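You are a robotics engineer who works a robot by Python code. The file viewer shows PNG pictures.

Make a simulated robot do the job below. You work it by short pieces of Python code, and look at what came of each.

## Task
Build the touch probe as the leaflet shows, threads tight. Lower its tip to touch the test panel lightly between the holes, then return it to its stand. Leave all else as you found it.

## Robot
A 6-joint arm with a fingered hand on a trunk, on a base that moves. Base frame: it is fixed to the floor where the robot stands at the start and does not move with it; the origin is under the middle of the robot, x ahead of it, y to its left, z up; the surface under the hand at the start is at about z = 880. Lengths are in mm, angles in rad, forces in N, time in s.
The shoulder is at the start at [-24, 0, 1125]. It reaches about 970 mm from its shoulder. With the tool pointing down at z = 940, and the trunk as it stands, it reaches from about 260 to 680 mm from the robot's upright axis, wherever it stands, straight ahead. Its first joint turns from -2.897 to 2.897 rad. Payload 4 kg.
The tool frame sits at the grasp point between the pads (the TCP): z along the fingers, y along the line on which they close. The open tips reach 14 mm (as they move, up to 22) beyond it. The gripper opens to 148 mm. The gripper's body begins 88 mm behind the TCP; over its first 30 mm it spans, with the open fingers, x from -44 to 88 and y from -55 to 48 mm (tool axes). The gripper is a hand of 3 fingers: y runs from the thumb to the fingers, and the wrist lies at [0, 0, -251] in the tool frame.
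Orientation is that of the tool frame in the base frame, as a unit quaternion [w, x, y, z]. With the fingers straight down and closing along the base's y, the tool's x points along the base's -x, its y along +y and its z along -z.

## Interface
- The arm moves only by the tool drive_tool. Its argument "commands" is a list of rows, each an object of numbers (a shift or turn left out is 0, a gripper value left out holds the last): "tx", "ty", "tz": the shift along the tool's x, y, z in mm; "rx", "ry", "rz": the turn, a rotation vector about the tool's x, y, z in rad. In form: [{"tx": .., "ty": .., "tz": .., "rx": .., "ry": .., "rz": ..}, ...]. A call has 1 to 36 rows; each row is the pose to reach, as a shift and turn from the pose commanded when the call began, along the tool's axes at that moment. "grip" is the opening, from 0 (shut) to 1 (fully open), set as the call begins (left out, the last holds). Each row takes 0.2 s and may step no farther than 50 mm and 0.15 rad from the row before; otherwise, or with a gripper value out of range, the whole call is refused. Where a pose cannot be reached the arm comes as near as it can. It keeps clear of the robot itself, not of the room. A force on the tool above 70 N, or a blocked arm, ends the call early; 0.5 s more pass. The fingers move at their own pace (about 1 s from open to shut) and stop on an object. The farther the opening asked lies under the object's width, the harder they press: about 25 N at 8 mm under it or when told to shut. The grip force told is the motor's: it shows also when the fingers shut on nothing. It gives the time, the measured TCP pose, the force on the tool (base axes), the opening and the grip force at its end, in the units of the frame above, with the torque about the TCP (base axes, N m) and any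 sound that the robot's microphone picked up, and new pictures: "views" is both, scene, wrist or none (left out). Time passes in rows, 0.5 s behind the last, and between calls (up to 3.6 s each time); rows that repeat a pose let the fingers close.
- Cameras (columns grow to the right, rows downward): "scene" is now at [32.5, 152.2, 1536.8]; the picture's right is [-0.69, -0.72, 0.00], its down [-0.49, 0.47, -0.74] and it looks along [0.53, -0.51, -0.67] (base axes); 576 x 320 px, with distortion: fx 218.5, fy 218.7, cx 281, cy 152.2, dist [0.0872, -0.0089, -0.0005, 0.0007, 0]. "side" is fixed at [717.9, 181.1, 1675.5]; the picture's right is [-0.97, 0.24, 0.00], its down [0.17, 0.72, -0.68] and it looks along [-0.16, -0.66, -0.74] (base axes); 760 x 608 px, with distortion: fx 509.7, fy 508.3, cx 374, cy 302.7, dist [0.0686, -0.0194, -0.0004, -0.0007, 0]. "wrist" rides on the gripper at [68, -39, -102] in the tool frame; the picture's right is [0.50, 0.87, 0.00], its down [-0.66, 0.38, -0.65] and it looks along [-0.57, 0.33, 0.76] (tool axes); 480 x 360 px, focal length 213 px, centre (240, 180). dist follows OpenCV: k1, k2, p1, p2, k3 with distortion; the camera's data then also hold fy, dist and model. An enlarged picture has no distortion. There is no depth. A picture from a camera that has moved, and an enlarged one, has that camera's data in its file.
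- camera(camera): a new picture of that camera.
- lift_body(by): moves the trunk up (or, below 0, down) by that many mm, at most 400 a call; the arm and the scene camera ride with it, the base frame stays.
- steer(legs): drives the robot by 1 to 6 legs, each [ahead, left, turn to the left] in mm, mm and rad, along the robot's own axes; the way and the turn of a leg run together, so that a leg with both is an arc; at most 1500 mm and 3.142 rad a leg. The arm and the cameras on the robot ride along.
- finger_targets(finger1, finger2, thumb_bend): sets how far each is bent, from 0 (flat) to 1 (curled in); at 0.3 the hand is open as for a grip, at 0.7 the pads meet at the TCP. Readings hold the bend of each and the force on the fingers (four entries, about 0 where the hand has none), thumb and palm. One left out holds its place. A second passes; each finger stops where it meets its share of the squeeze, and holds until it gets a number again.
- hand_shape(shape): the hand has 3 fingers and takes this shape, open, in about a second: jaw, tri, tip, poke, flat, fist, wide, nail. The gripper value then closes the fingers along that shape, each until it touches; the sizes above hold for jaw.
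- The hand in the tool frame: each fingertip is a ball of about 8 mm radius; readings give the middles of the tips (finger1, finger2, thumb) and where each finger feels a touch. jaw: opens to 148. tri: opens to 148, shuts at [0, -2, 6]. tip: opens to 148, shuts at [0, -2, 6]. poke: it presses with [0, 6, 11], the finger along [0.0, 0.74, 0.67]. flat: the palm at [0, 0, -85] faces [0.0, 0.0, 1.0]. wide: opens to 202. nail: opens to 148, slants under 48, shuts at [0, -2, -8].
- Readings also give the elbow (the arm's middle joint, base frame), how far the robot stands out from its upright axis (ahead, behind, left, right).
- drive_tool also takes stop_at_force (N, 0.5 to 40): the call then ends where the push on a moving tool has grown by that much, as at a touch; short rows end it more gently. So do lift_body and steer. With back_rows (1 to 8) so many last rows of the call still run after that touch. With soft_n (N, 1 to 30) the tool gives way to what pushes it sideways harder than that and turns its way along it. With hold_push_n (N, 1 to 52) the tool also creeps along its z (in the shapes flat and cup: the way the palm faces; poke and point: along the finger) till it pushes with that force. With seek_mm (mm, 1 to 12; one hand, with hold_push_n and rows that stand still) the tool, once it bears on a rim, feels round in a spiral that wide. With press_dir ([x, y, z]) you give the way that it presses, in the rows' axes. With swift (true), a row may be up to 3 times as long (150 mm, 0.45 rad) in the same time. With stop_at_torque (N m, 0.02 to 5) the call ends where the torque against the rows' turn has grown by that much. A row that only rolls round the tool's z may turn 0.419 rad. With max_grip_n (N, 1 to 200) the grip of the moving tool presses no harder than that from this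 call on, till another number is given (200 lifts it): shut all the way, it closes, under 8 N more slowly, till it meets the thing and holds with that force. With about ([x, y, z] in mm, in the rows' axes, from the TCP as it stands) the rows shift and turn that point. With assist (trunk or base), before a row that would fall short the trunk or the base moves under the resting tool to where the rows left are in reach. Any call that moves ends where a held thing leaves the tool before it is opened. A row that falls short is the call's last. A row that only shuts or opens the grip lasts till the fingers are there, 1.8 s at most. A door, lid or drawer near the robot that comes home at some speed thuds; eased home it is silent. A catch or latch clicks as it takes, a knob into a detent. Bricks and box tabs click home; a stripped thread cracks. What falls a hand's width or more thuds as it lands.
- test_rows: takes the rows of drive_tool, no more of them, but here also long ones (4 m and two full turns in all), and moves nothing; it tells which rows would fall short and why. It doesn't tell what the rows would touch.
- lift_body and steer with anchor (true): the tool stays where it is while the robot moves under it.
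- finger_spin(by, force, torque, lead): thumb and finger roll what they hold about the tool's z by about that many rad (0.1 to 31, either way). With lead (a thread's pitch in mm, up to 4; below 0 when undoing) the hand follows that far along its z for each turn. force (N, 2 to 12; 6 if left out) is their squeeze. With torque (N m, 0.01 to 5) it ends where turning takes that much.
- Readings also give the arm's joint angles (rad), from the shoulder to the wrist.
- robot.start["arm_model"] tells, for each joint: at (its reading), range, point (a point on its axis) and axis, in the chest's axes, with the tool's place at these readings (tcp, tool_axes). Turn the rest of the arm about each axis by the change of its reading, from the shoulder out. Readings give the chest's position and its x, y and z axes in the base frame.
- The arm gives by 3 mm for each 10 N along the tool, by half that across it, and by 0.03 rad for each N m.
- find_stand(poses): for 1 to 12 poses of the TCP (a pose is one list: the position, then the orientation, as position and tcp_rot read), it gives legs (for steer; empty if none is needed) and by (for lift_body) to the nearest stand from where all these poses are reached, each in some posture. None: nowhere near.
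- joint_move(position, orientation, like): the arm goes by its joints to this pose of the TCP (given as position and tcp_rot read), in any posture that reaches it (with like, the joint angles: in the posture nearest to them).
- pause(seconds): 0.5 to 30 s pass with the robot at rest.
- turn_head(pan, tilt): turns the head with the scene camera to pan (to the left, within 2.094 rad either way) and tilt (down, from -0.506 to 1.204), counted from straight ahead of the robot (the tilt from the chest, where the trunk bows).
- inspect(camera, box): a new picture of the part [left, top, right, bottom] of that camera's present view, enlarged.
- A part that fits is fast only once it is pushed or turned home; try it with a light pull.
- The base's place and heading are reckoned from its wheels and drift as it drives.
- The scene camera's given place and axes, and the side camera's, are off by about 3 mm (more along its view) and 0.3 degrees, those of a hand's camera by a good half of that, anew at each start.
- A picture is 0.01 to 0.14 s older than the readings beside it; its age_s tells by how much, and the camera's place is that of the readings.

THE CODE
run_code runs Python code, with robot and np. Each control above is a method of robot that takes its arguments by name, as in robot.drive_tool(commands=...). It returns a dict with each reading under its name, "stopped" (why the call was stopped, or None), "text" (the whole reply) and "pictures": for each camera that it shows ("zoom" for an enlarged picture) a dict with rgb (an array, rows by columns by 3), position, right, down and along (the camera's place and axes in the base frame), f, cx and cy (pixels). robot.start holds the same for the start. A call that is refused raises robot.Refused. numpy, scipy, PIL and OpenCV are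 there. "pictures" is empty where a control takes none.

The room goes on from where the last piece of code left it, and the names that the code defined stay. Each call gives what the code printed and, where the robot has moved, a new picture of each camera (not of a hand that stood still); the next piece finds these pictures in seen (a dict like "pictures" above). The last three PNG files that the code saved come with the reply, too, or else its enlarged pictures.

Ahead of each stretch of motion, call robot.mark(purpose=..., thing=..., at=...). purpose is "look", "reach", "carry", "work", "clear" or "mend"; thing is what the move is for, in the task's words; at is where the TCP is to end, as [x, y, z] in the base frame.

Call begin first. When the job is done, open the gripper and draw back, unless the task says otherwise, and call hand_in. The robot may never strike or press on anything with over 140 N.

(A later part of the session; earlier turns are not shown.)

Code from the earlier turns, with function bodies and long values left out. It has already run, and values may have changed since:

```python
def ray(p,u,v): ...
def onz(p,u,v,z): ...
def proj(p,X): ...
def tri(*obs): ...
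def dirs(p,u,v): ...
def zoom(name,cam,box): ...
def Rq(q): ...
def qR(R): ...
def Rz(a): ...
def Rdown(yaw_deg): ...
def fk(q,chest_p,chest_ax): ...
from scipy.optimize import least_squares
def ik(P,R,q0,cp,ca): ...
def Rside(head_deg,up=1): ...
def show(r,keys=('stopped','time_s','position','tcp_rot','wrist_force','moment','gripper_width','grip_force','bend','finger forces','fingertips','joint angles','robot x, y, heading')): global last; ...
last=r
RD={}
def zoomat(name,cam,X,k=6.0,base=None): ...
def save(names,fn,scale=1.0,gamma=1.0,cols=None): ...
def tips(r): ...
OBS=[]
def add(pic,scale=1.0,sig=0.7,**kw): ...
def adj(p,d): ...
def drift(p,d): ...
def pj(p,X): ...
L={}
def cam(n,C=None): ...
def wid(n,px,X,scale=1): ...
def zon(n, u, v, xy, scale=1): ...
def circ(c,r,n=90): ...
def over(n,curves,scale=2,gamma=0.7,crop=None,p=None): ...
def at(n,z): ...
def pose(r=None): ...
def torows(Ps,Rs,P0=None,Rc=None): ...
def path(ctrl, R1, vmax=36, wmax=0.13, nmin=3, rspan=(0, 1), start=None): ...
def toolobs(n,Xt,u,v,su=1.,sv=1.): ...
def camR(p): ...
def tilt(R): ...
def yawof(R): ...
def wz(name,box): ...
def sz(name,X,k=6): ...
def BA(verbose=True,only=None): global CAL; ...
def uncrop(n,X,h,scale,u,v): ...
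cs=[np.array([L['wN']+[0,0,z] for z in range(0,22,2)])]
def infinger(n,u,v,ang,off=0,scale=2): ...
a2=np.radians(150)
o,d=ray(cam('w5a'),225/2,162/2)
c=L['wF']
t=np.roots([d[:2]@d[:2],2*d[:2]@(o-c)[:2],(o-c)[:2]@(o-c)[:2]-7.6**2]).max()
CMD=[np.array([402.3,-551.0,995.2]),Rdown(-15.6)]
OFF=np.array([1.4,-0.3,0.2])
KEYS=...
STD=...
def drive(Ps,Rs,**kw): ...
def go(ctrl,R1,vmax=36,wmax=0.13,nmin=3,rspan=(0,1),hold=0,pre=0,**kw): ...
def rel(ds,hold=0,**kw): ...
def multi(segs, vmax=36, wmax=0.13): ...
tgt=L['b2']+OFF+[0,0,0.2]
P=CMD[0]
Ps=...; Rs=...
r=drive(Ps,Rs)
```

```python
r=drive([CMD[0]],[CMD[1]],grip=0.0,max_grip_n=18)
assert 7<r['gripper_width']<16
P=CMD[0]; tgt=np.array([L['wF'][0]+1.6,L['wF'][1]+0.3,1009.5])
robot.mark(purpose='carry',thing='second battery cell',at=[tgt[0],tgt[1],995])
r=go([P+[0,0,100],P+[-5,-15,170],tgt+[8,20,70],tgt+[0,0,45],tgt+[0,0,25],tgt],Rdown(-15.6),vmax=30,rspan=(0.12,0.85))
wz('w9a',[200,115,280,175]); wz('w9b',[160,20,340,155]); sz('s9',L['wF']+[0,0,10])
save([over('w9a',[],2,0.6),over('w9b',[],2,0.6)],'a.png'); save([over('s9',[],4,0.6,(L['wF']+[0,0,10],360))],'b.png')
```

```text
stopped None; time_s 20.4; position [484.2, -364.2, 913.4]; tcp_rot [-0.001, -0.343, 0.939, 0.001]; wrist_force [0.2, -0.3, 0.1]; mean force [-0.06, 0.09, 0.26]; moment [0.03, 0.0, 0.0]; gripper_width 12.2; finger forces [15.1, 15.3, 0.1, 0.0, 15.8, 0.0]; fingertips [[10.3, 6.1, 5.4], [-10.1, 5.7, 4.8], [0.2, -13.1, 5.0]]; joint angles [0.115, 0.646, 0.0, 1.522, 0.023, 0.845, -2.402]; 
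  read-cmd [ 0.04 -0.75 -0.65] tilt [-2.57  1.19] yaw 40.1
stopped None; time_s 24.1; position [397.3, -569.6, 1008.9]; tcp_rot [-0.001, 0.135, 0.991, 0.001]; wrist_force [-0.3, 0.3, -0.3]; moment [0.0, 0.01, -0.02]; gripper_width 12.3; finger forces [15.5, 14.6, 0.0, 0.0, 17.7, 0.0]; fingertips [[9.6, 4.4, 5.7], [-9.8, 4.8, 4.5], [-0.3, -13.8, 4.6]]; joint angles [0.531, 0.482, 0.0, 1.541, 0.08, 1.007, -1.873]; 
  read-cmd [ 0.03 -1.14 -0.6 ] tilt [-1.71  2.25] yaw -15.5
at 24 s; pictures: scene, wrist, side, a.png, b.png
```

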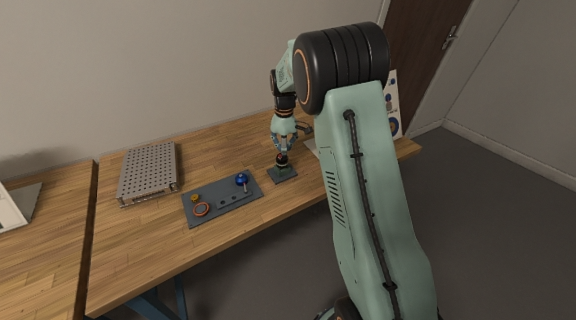

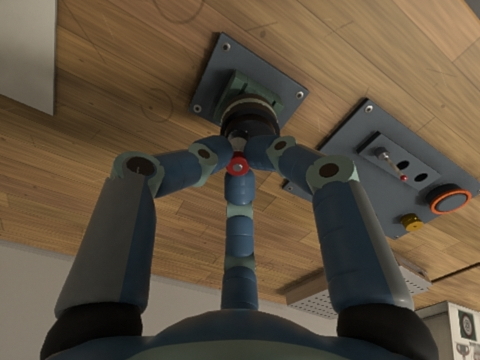

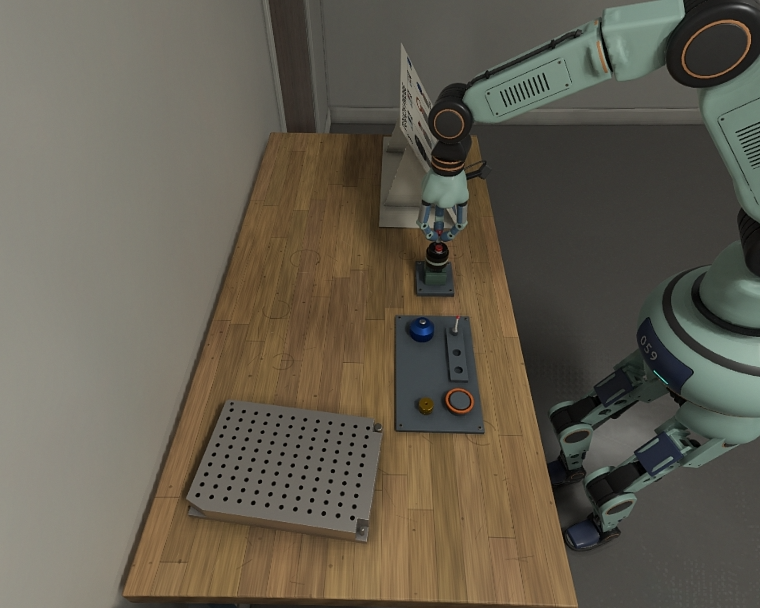

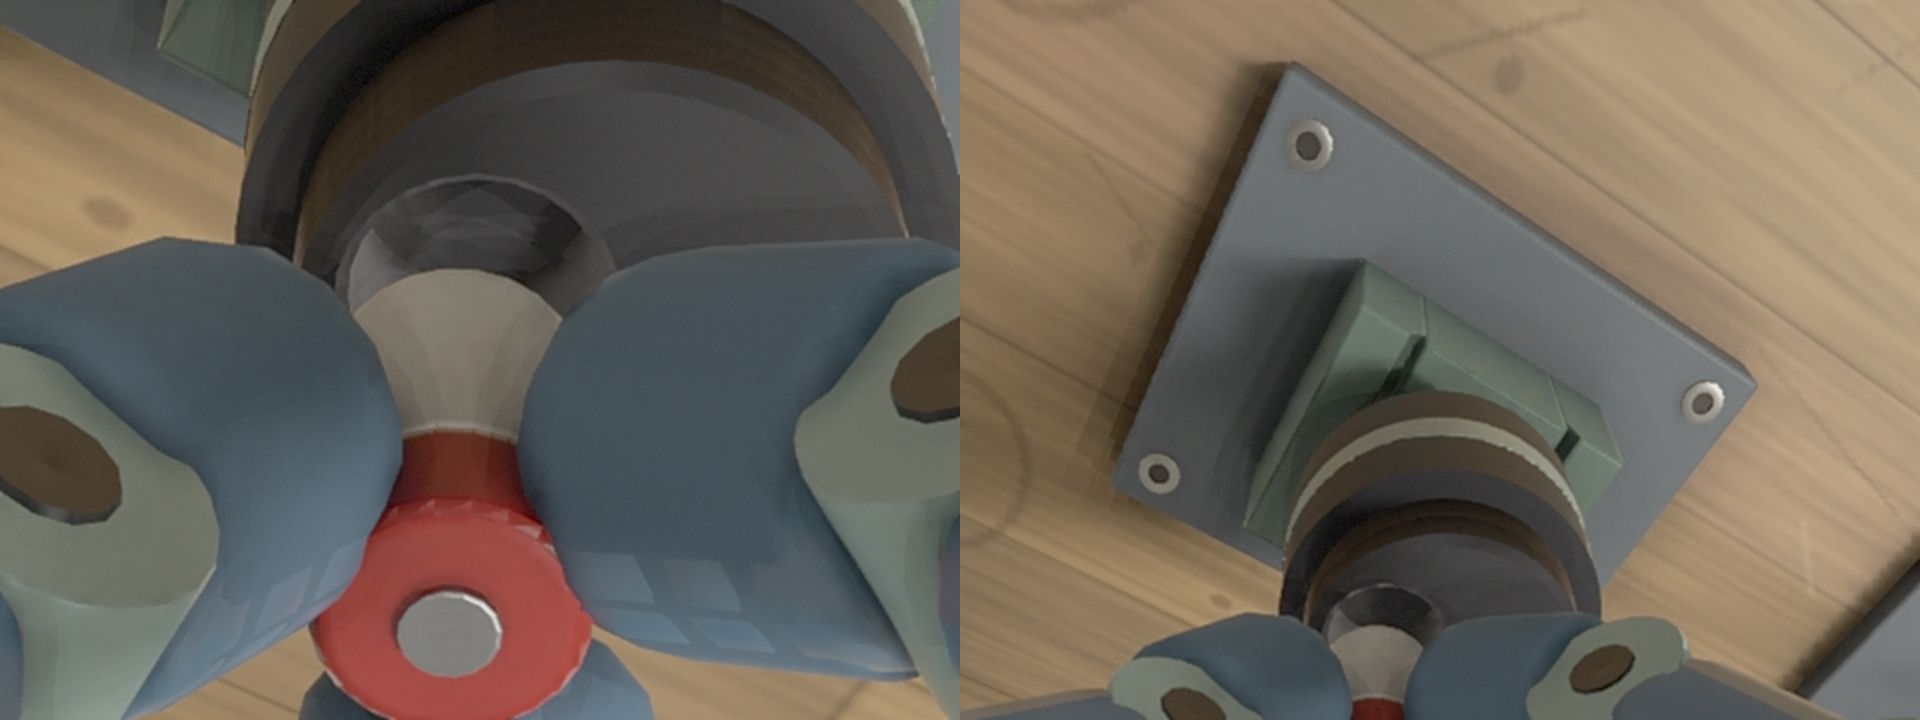

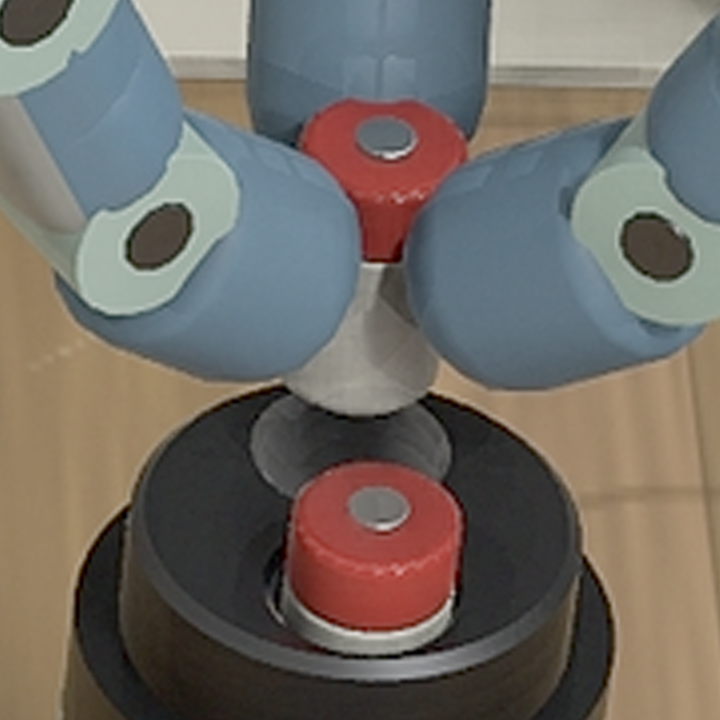

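```python
add('w9b',2,st4=(348,144),st2=(742,401),st3=(198,473))
add('w9a',2,sig=1.5,nub9=(450,633))
add('s9',1,nub9=uncrop('s9',L['wF']+[0,0,10],360,4,386,136))
BA(True,['nub9','wF','wN'])
nb=L['nub9']; 
cs=[circ(nb-[0,0,25],7.0,30),circ(L['wF'],8.4,30),circ((L['wF']+L['wN'])/2-[0,0,1],19.5,60)]
save([over('w9a',cs,2,0.6),over('s9',cs,4,0.6,(L['wF']+[0,0,10],360))],'a.png')
```

```text
rms 0.42 []
side [ 1.09 -1.45 -0.08 -0.37  1.79 -0.09]
scene [ 0.73  0.14  1.11  0.42 -2.02  5.4 ]
wrist [ 0.1  -0.77 -0.84  0.37  1.26  0.9 ]
w9 [-0.03 -0.06 -0.32  0.09 -0.23 -0.12]
nub9 [ 395.56 -570.28 1010.95]
wF [ 395.88 -568.83  977.28]
wN [ 400.77 -551.35  977.25]
at 24 s; pictures: a.png
```

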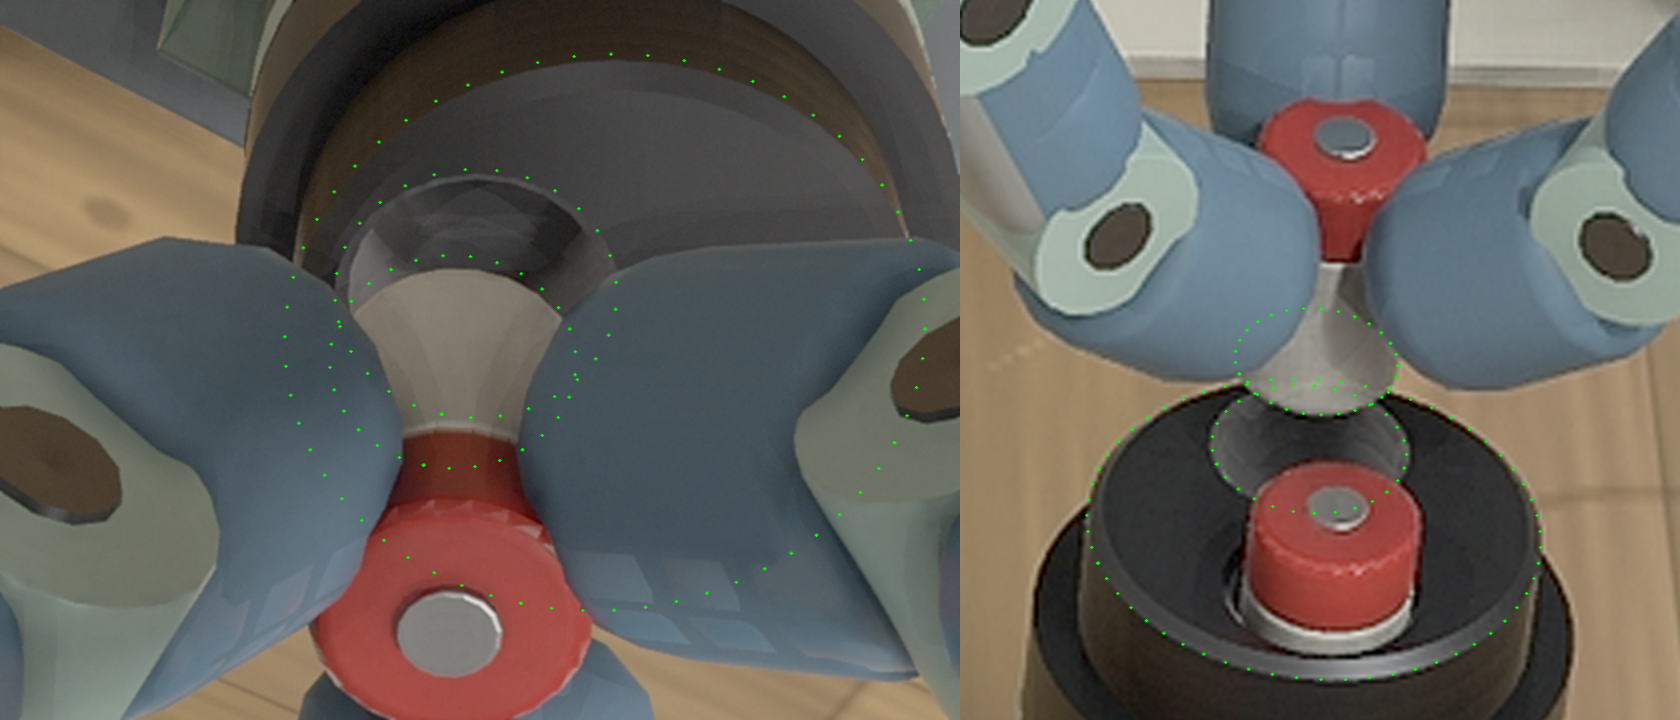

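```python
d=np.array([0.15,1.3,0])
r=rel([d+[0,0,-z] for z in (3,6,9,12,14.5,16.5)],stop_at_force=4)
wz('w10a',[200,125,280,185]); sz('s10',L['wF'])
save([over('w10a',[],2,0.6),over('s10',[],4,0.6,(L['wF'],360))],'a.png')
```

```text
stopped None; time_s 25.7; position [398.2, -566.7, 993.0]; tcp_rot [-0.001, 0.134, 0.991, 0.001]; wrist_force [-0.1, 0.4, -0.3]; moment [0.0, 0.01, 0.01]; gripper_width 12.1; finger forces [15.9, 14.4, 0.0, 0.0, 18.4, 0.0]; fingertips [[9.6, 4.4, 5.7], [-9.8, 4.8, 4.5], [-0.3, -13.8, 4.6]]; joint angles [0.525, 0.499, 0.0, 1.562, 0.082, 0.967, -1.873]; 
  read-cmd [0.78 0.46 0.  ] tilt [-1.71  2.25] yaw -15.4
at 26 s; pictures: scene, wrist, side, a.png
```

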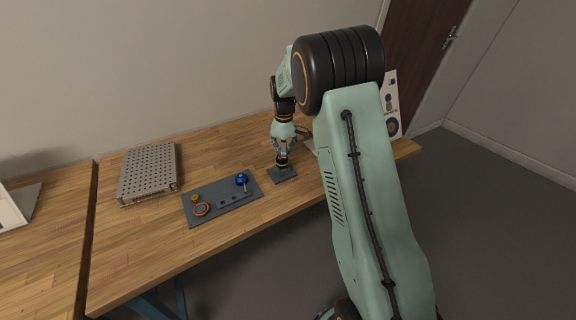

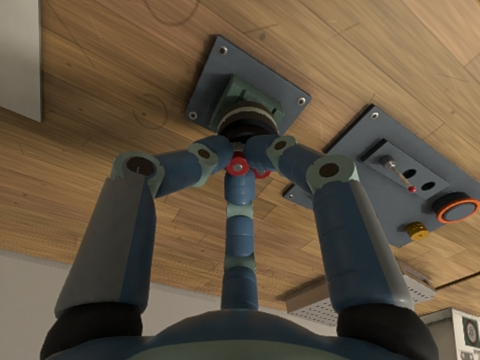

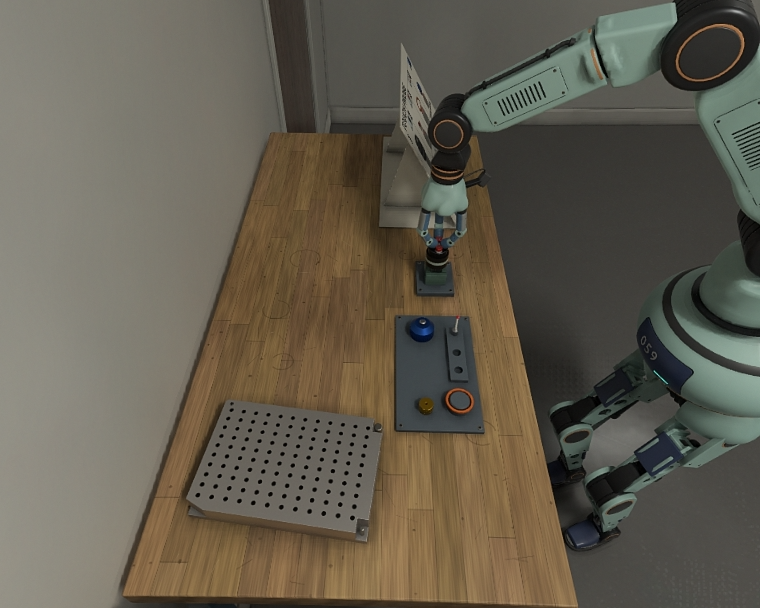

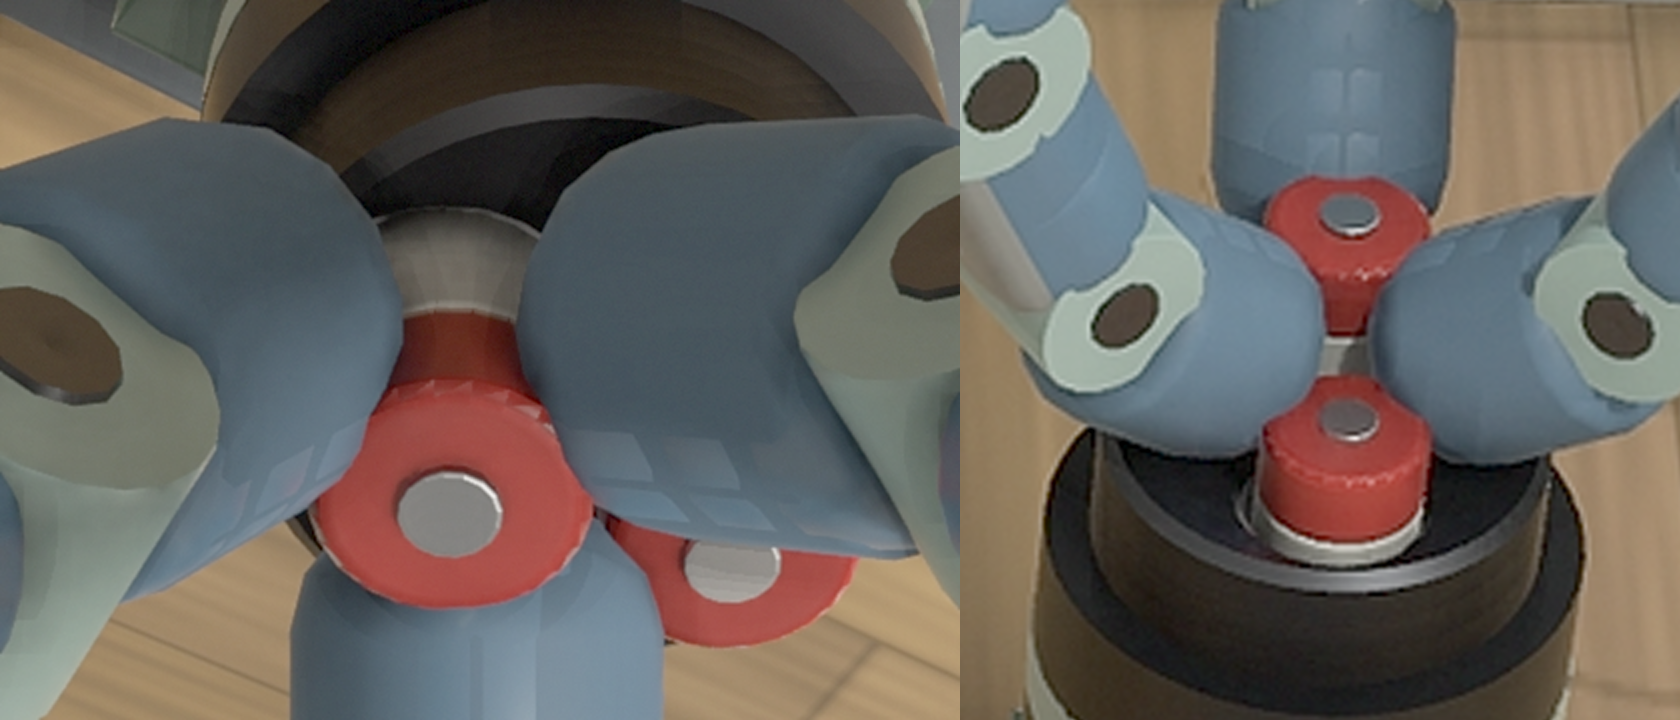

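```python
robot.mark(purpose='clear',thing='second battery cell',at=last['position'])
r=drive([CMD[0]],[CMD[1]],grip=0.22)
wz('w11a',[205,125,305,200]); wz('w11b',[400,178,480,238]); sz('s11',L['wF']); sz('s11r',[459,-245,900])
save([over('w11a',[],2,0.6),over('s11',[],4,0.6,(L['wF'],360))],'a.png')
rg=tri((cam('s0'),464.5,437),(cam('c1t'),319/2,521/2),(cam('w1t'),728/2,461/2),(cam('w0a'),231,139))[0]; print(rg)
save([over('w11b',[],2,0.7),over('s11r',[],4,0.6,(rg,360))],'b.png')
```

```text
stopped None; time_s 26.8; position [398.2, -566.7, 992.9]; tcp_rot [-0.001, 0.135, 0.991, 0.001]; wrist_force [0.2, -0.3, 0.2]; mean force [-0.01, 0.24, 0.04]; moment [0.0, 0.03, -0.04]; gripper_width 34.1; finger forces [0.1, 0.0, 0.0, 0.0, 0.1, 0.1]; fingertips [[21.8, 12.2, 5.9], [-21.7, 12.2, 4.5], [0.2, -23.3, 5.4]]; joint angles [0.525, 0.499, 0.0, 1.564, 0.082, 0.967, -1.873]; 
  read-cmd [ 0.78  0.46 -0.1 ] tilt [-1.71  2.25] yaw -15.5
[ 458.27 -244.84  904.68]
at 27 s; pictures: scene, wrist, side, a.png, b.png
```

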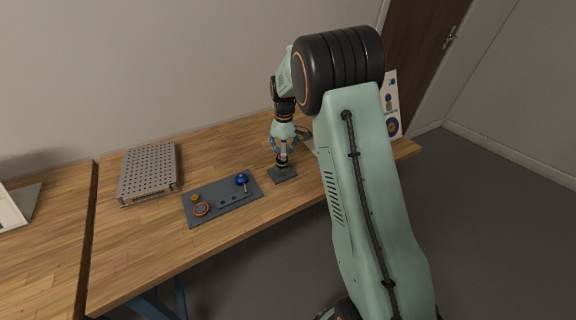

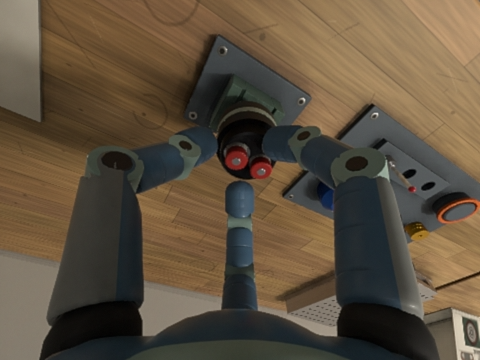

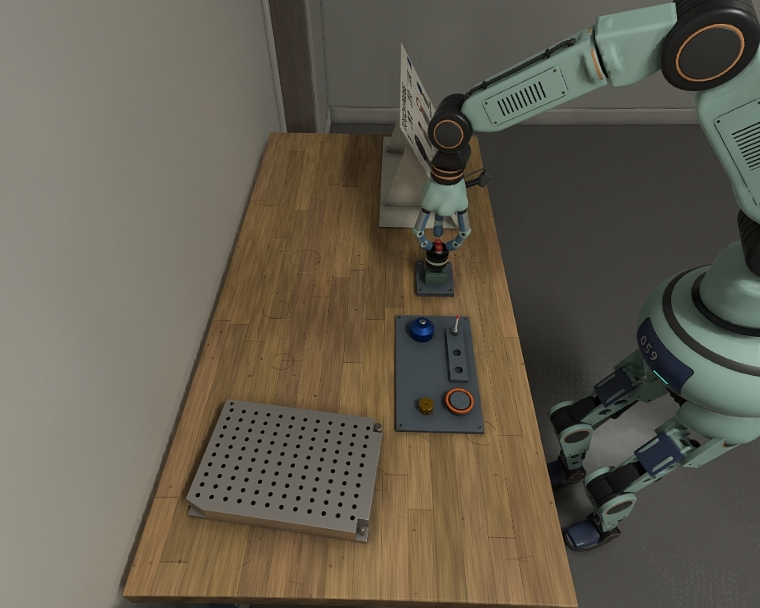

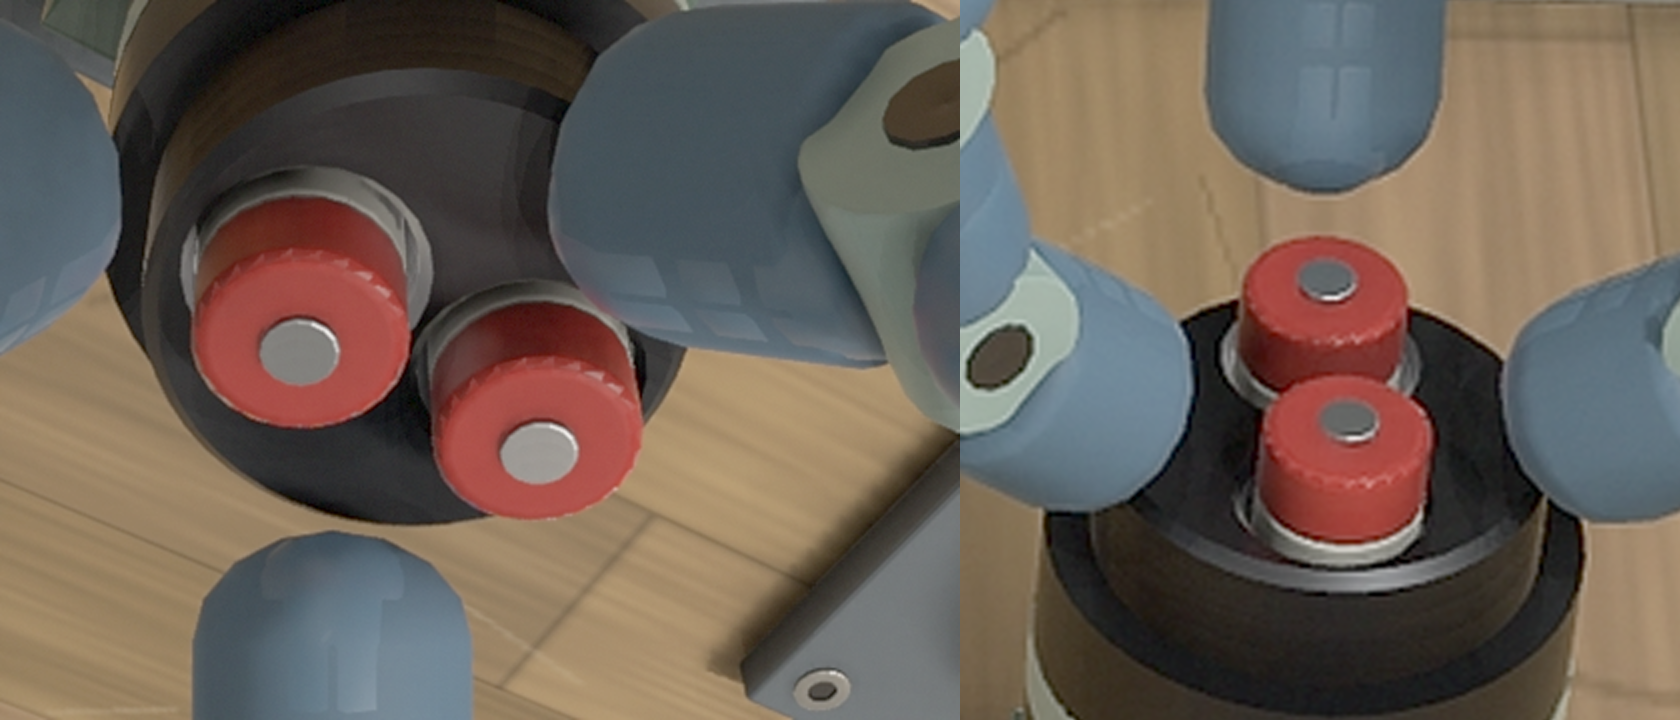

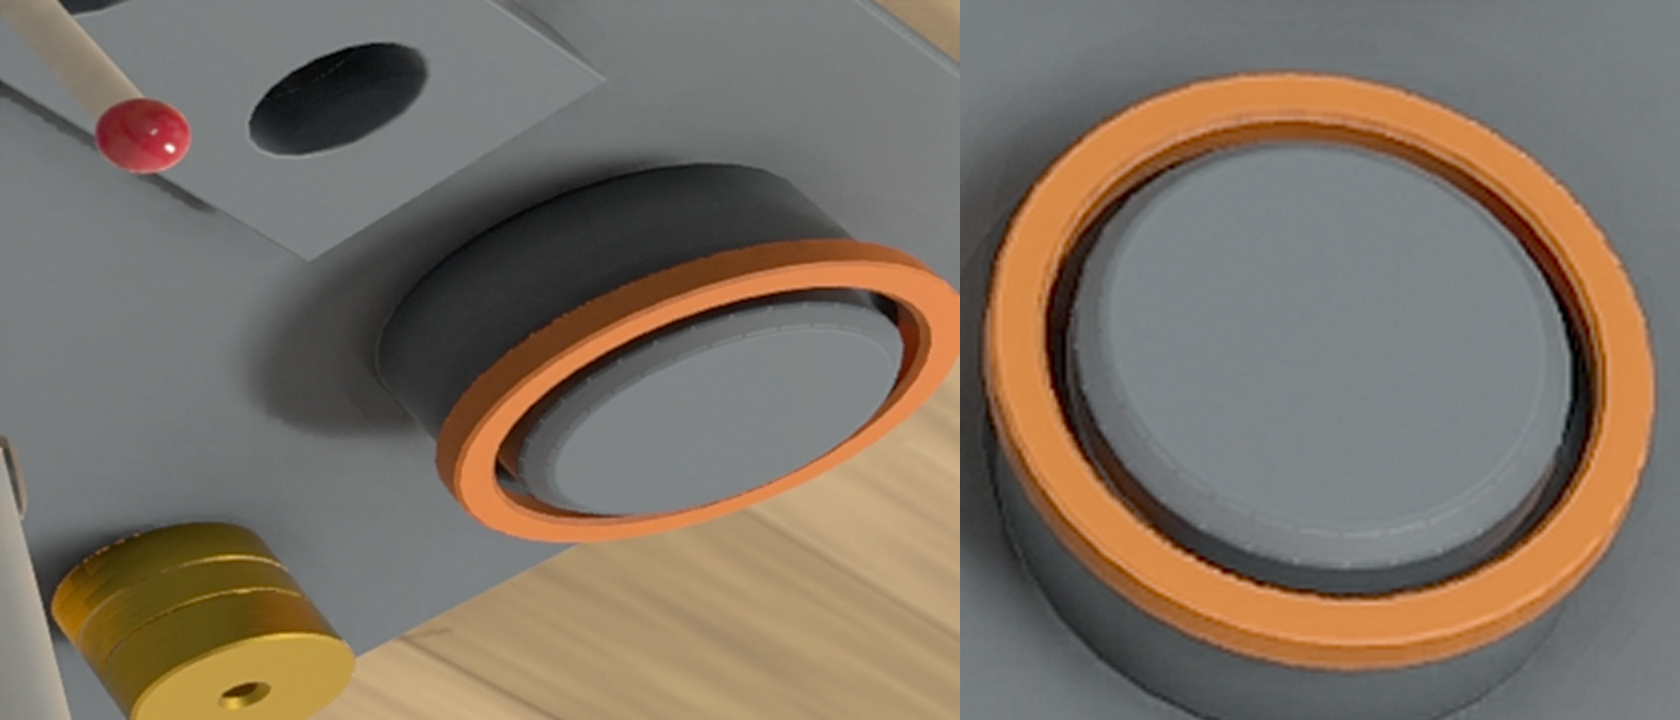

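```python
def fitcirc(obs,c0,r0,fixr=False):
    # obs: list of (pic,[(u,v),...]) points on one level circle
    def f(x):
        c=x[:3]; r=r0 if fixr else x[3]; out=[]
        for n,uv in obs:
            p=cam(n); q=pj(p,circ(c,r,1440)); s=p['f']/((c-p['position'])@p['along'])
            for a in uv:
                D=np.linalg.norm(q-a,axis=1); i=min(max(D.argmin(),1),len(q)-2); t=q[i+1]-q[i-1]; t/=np.linalg.norm(t); e=a-q[i]
                out.append((t[0]*e[1]-t[1]*e[0])/s)
        return np.array(out+([x[3]-r0] if fixr else []))
    s=least_squares(f,np.r_[c0,r0],diff_step=None,x_scale=1.0); return s.x,np.abs(s.fun).max()
add('w11b',2,sig=1.2,ruby=(143,135),h1=(338,99),gold=(244,694))
add('w11a',2,sig=1.2,st1=(822,690),nubF=(299,351),nubN=(539,453))
add('s11',1,nubF=uncrop('s11',L['wF'],360,4,1327-960,279),nubN=uncrop('s11',L['wF'],360,4,1350-960,419))
cr=lambda u,v: np.array(uncrop('s11r',rg,360,4,u-960,v))
top_s=[cr(1300,72),cr(1120,125),cr(1500,130),cr(1647,370),cr(993,330),cr(1340,642),cr(1130,577),cr(1540,580)]
top_w=[np.array(a)/2 for a in[(600,542),(457,480),(840,262),(650,318),(520,395),(800,482),(700,523)]]
bot_s=[cr(1350,670),cr(1130,603),cr(1540,612)]
bot_w=[np.array(a)/2 for a in[(820,238),(650,285),(500,365)]]
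BA(True,['nubF','nubN','wF','wN','gold','ruby','cap'])
rt=fitcirc([('s11r',top_s),('w11b',top_w)],rg,24); print(rt)
rb=fitcirc([('s11r',bot_s),('w11b',bot_w)],rg-[0,0,3],24,True); print(rb)
c=rt[0][:3]
cs=[circ(c,rt[0][3],50),circ(c-[0,0,3.5],24,50),circ(np.r_[c[:2],888.3],22,50),circ(c,20,40)]
save([over('w11b',cs,2,0.7),over('s11r',cs,4,0.6,(rg,360))],'b.png')
```

```text
rms 6.0 [(('c0', 'gold'), array([-1.9, -1.2])), (('c0', 'b2'), array([0.5, 2.2])), (('c0', 'ruby'), array([1.6, 6. ])), (('c0', 'scr1'), array([-3.3, -3.4])), (('c0', 'scr3'), array([-0.2,  2.8])), (('c0', 'h1'), array([2.2, 1.6])), (('c0', 'st1'), array([-3.3, -4.3])), (('c0', 'st2'), array([ 2.8, -5.8])), (('c1s', 'scr3'), array([2.2, 3.6])), (('c1s', 'st1'), array([-7.3, -3.9])), (('c1s', 'st2'), array([ 1.3, -5.5])), (('c1s', 'st4'), array([-1.4, -2.2])), (('c1s', 'ruby'), array([4.7, 5.4])), (('c1s', 'wF'), array([ 1.9, -0.5])), (('c1t', 'scr2'), array([ 0.3, -3.3])), (('c1t', 'gold'), array([ 0. , -3.2])), (('c1t', 'ruby'), array([4. , 5.4])), (('c1t', 'scr3'), array([1.5, 3.4])), (('c1t', 'h1'), array([-0.8,  2.5])), (('c1t', 'h2'), array([-1.9,  0.6])), (('c1t', 'st1'), array([-8.1, -4. ])), (('c2', 'scr3'), array([0.1, 1.9])), (('c2', 'ruby'), array([2.8, 4.4])), (('c2', 'scr4'), array([ 0.4, -2.6])), (('c2', 'h2'), array([-2.2, -1.6])), (('s0', 'gold'), array([-5.8,  1.8])), (('s0', 'ruby'), array([-3.5,  8. ])), (('s0', 'scr1'), array([ 4.1, -0.6])), (('s0', 'scr2'), array([ 4. , -2.5])), (('s0', 'scr3'), array([-4.5,  2.8])), (('s0', 'scr4'), array([-4. ,  3.3])), (('s0', 'h1'), array([3.4, 1.2])), (('s1', 'st1'), array([-2.1, -0.7])), (('s1', 'st2'), array([-1.5, -6.2])), (('s1s', 'st3'), array([5.8, 1. ])), (('s1s', 'st4'), array([-2.8,  0.5])), (('s1s', 'st2'), array([-1.1, -7.9])), (('s1s',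 'wF'), array([0.9, 3.5])), (('s5', 'st3'), array([5.7, 0.7])), (('s9', 'nub9'), array([-2.5, -1.8])), (('w0b', 'cap'), array([-2. ,  1.9])), (('w0b', 'h1'), array([ 2.1, -3.7])), (('w11a', 'st1'), array([-25.1, -59.3])), (('w11b', 'ruby'), array([ 8.3, 30.1])), (('w11b', 'h1'), array([-2.8, 14.4])), (('w11b', 'gold'), array([ 8.9, -8. ])), (('w1s', 'st1'), array([ 8.4, 23.7])), (('w1s', 'wF'), array([-0.6, -5.2])), (('w1t', 'scr3'), array([-3.6,  0.5])), (('w1t', 'ruby'), array([ -0.9, -12.6])), (('w1t', 'h2'), array([ 1.8, -2.1])), (('w1t', 'h1'), array([ 1.5, -5.3])), (('w1t', 'gold'), array([-6.8, -3.4])), (('w1t', 'scr2'), array([-2.2, -1.1])), (('w2a', 'h2'), array([-0.1, -2. ])), (('w2b', 'scr2'), array([0.2, 6.3])), (('w5b', 'wF'), array([1., 6.])), (('w5b', 'st3'), array([-4.2,  5.5])), (('w5b', 'st2'), array([7.9, 3.5])), (('w5c', 'st4'), array([ 1. , -4.1])), (('w5c', 'st2'), array([6.6, 3.2])), (('w5c', 'scr4'), array([ 1., -2.])), (('w5d', 'ruby'), array([ -8. , -13.6])), (('w5d', 'h1'), array([-1.2, -3. ])), (('w5d', 'h2'), array([0.1, 2.1])), (('w9b', 'st2'), array([ 0.1, -1.8])), (('w9b', 'st3'), array([0.2, 5.2]))]
side [-1.83 13.81 16.44 20.32 16.22 -9.92]
scene [  5.53  10.78  17.3   25.07 -15.77  -2.51]
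wrist [-4.57  9.5  -6.61 11.07 28.64 23.5 ]
w9 [  6.96   5.31   3.51 -13.65   9.63  -3.49]
nubF [ 386.28 -586.87  983.7 ]
nubN [ 391.45 -567.34  985.34]
wF [ 398.81 -557.98  999.88]
wN [ 403.66 -541.44  999.9 ]
gold [ 515.71 -254.95  924.35]
ruby [ 413.97 -391.82  962.58]
cap [ 471.64 -412.66  945.81]
(array([ 459.53, -246.17,  929.33,   23.67]), np.float64(2.4530100364688363))
(array([ 448.95, -252.79,  912.08,   24.  ]), np.float64(5.082848451895656))
at 27 s; pictures: b.png
```

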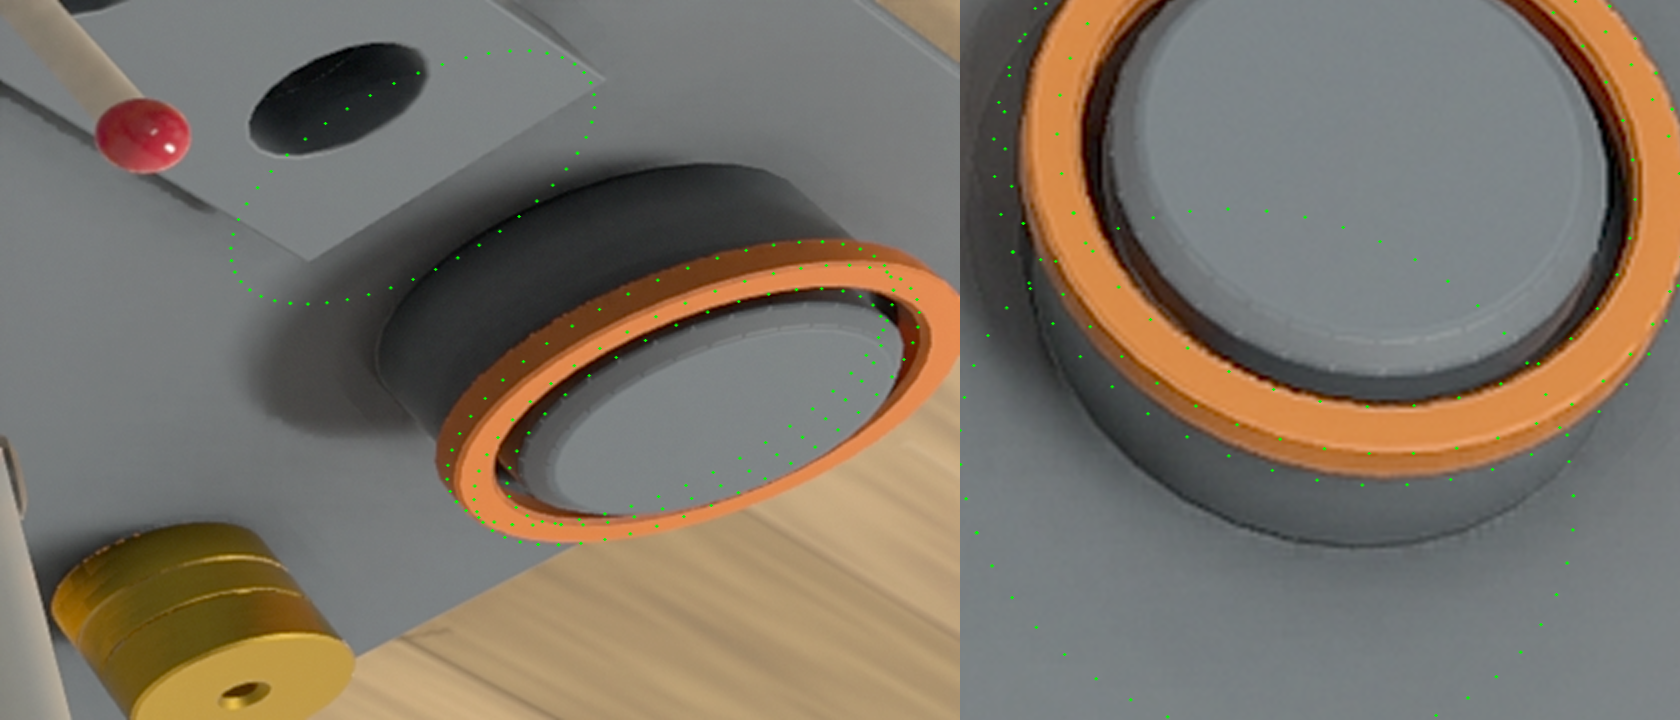

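```python
OBS[:]=[(o[0],'scr3')+o[2:] if o[:2]==('w11a','st1') else o for o in OBS]
BA(False); BA(True,['nubF','nubN','wF','wN','gold','ruby','cap','scr1','st1'])
rt=fitcirc([('s11r',top_s),('w11b',top_w)],rg,24); print(rt)
rb=fitcirc([('s11r',bot_s),('w11b',bot_w)],rg-[0,0,3],24,True); print(rb)
c=rt[0][:3]
cs=[circ(c,rt[0][3],50),circ(c-[0,0,3.5],24,50),circ(np.r_[c[:2],888.3],22,50),circ(c,20,40)]
save([over('w11b',cs,2,0.7),over('s11r',cs,4,0.6,(rg,360))],'b.png')
```

```text
rms 0.41 []
rms 0.41 []
side [ 1.11 -1.55  0.02 -0.12  1.66 -0.3 ]
scene [ 1.12 -0.01  0.98  0.51 -2.11  5.38]
wrist [-0.06 -1.   -1.09  0.54  0.93  0.46]
w9 [-0.27  0.16 -0.23 -0.23 -0.49 -0.16]
nubF [ 396.27 -569.52  986.44]
nubN [ 400.32 -551.7   986.57]
wF [ 396.02 -569.36  977.21]
wN [ 400.91 -551.87  977.18]
gold [ 517.27 -252.28  906.29]
ruby [ 413.12 -393.44  947.81]
cap [ 472.81 -417.55  924.21]
scr1 [ 438.95 -196.12  889.12]
st1 [ 440.35 -528.41  893.11]
(array([ 458.92, -244.8 ,  906.54,   23.72]), np.float64(0.6757621008443536))
(array([ 458.92, -244.63,  903.3 ,   24.  ]), np.float64(0.4707535543270195))
at 27 s; pictures: b.png
```

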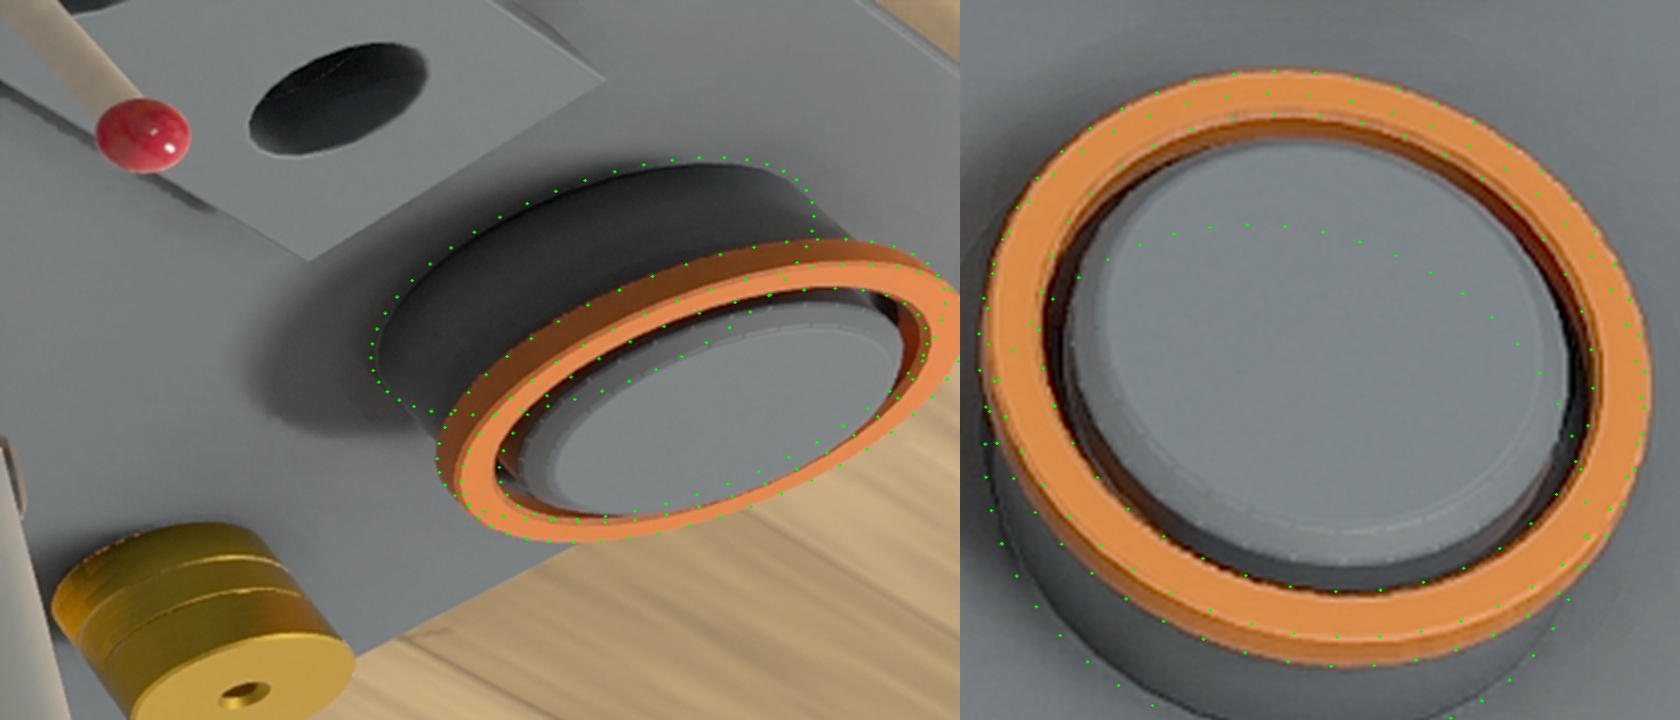

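```python
RING=np.array([458.9,-244.7,904.7]); OFF=np.array([1.2,0.2,0.2])
tgt=RING+OFF+[0,0,5.8]; P=CMD[0]
robot.mark(purpose='reach',thing='orange ring',at=tgt.tolist())
r=go([P+[0,0,60],P+[10,50,60],tgt+[-8,-50,140],tgt+[0,0,130],tgt+[0,0,60],tgt],Rdown(23),vmax=36,rspan=(0.08,0.75),grip=0.45)
wz('w12a',[180,118,300,208]); wz('w12b',[100,60,380,270]); sz('s12',RING)
save([over('w12a',[circ(RING+[0,0,1.8],24,40)],2,0.7),over('s12',[],3,0.6,(RING,360))],'a.png')
save([over('w12b',[L[k] for k in('scr1','scr2','h1','h2','gold')],2)],'b.png')
```

```text
stopped None; time_s 30.7; position [460.2, -244.0, 910.5]; tcp_rot [0.0, -0.2, 0.98, 0.001]; wrist_force [-0.3, 0.1, 0.1]; moment [0.01, 0.01, 0.0]; gripper_width 67.3; finger forces [0.1, 0.0, 0.0, 0.0, 0.1, 0.0]; fingertips [[36.0, 19.5, 6.5], [-34.7, 19.6, 6.1], [0.6, -41.4, 5.8]]; joint angles [-0.101, 0.593, 0.0, 1.637, -0.017, 0.778, -1.864]; 
  read-cmd [ 0.1  0.5 -0.2] tilt [-0.4   1.96] yaw 23.1
at 31 s; pictures: scene, wrist, side, a.png, b.png
```

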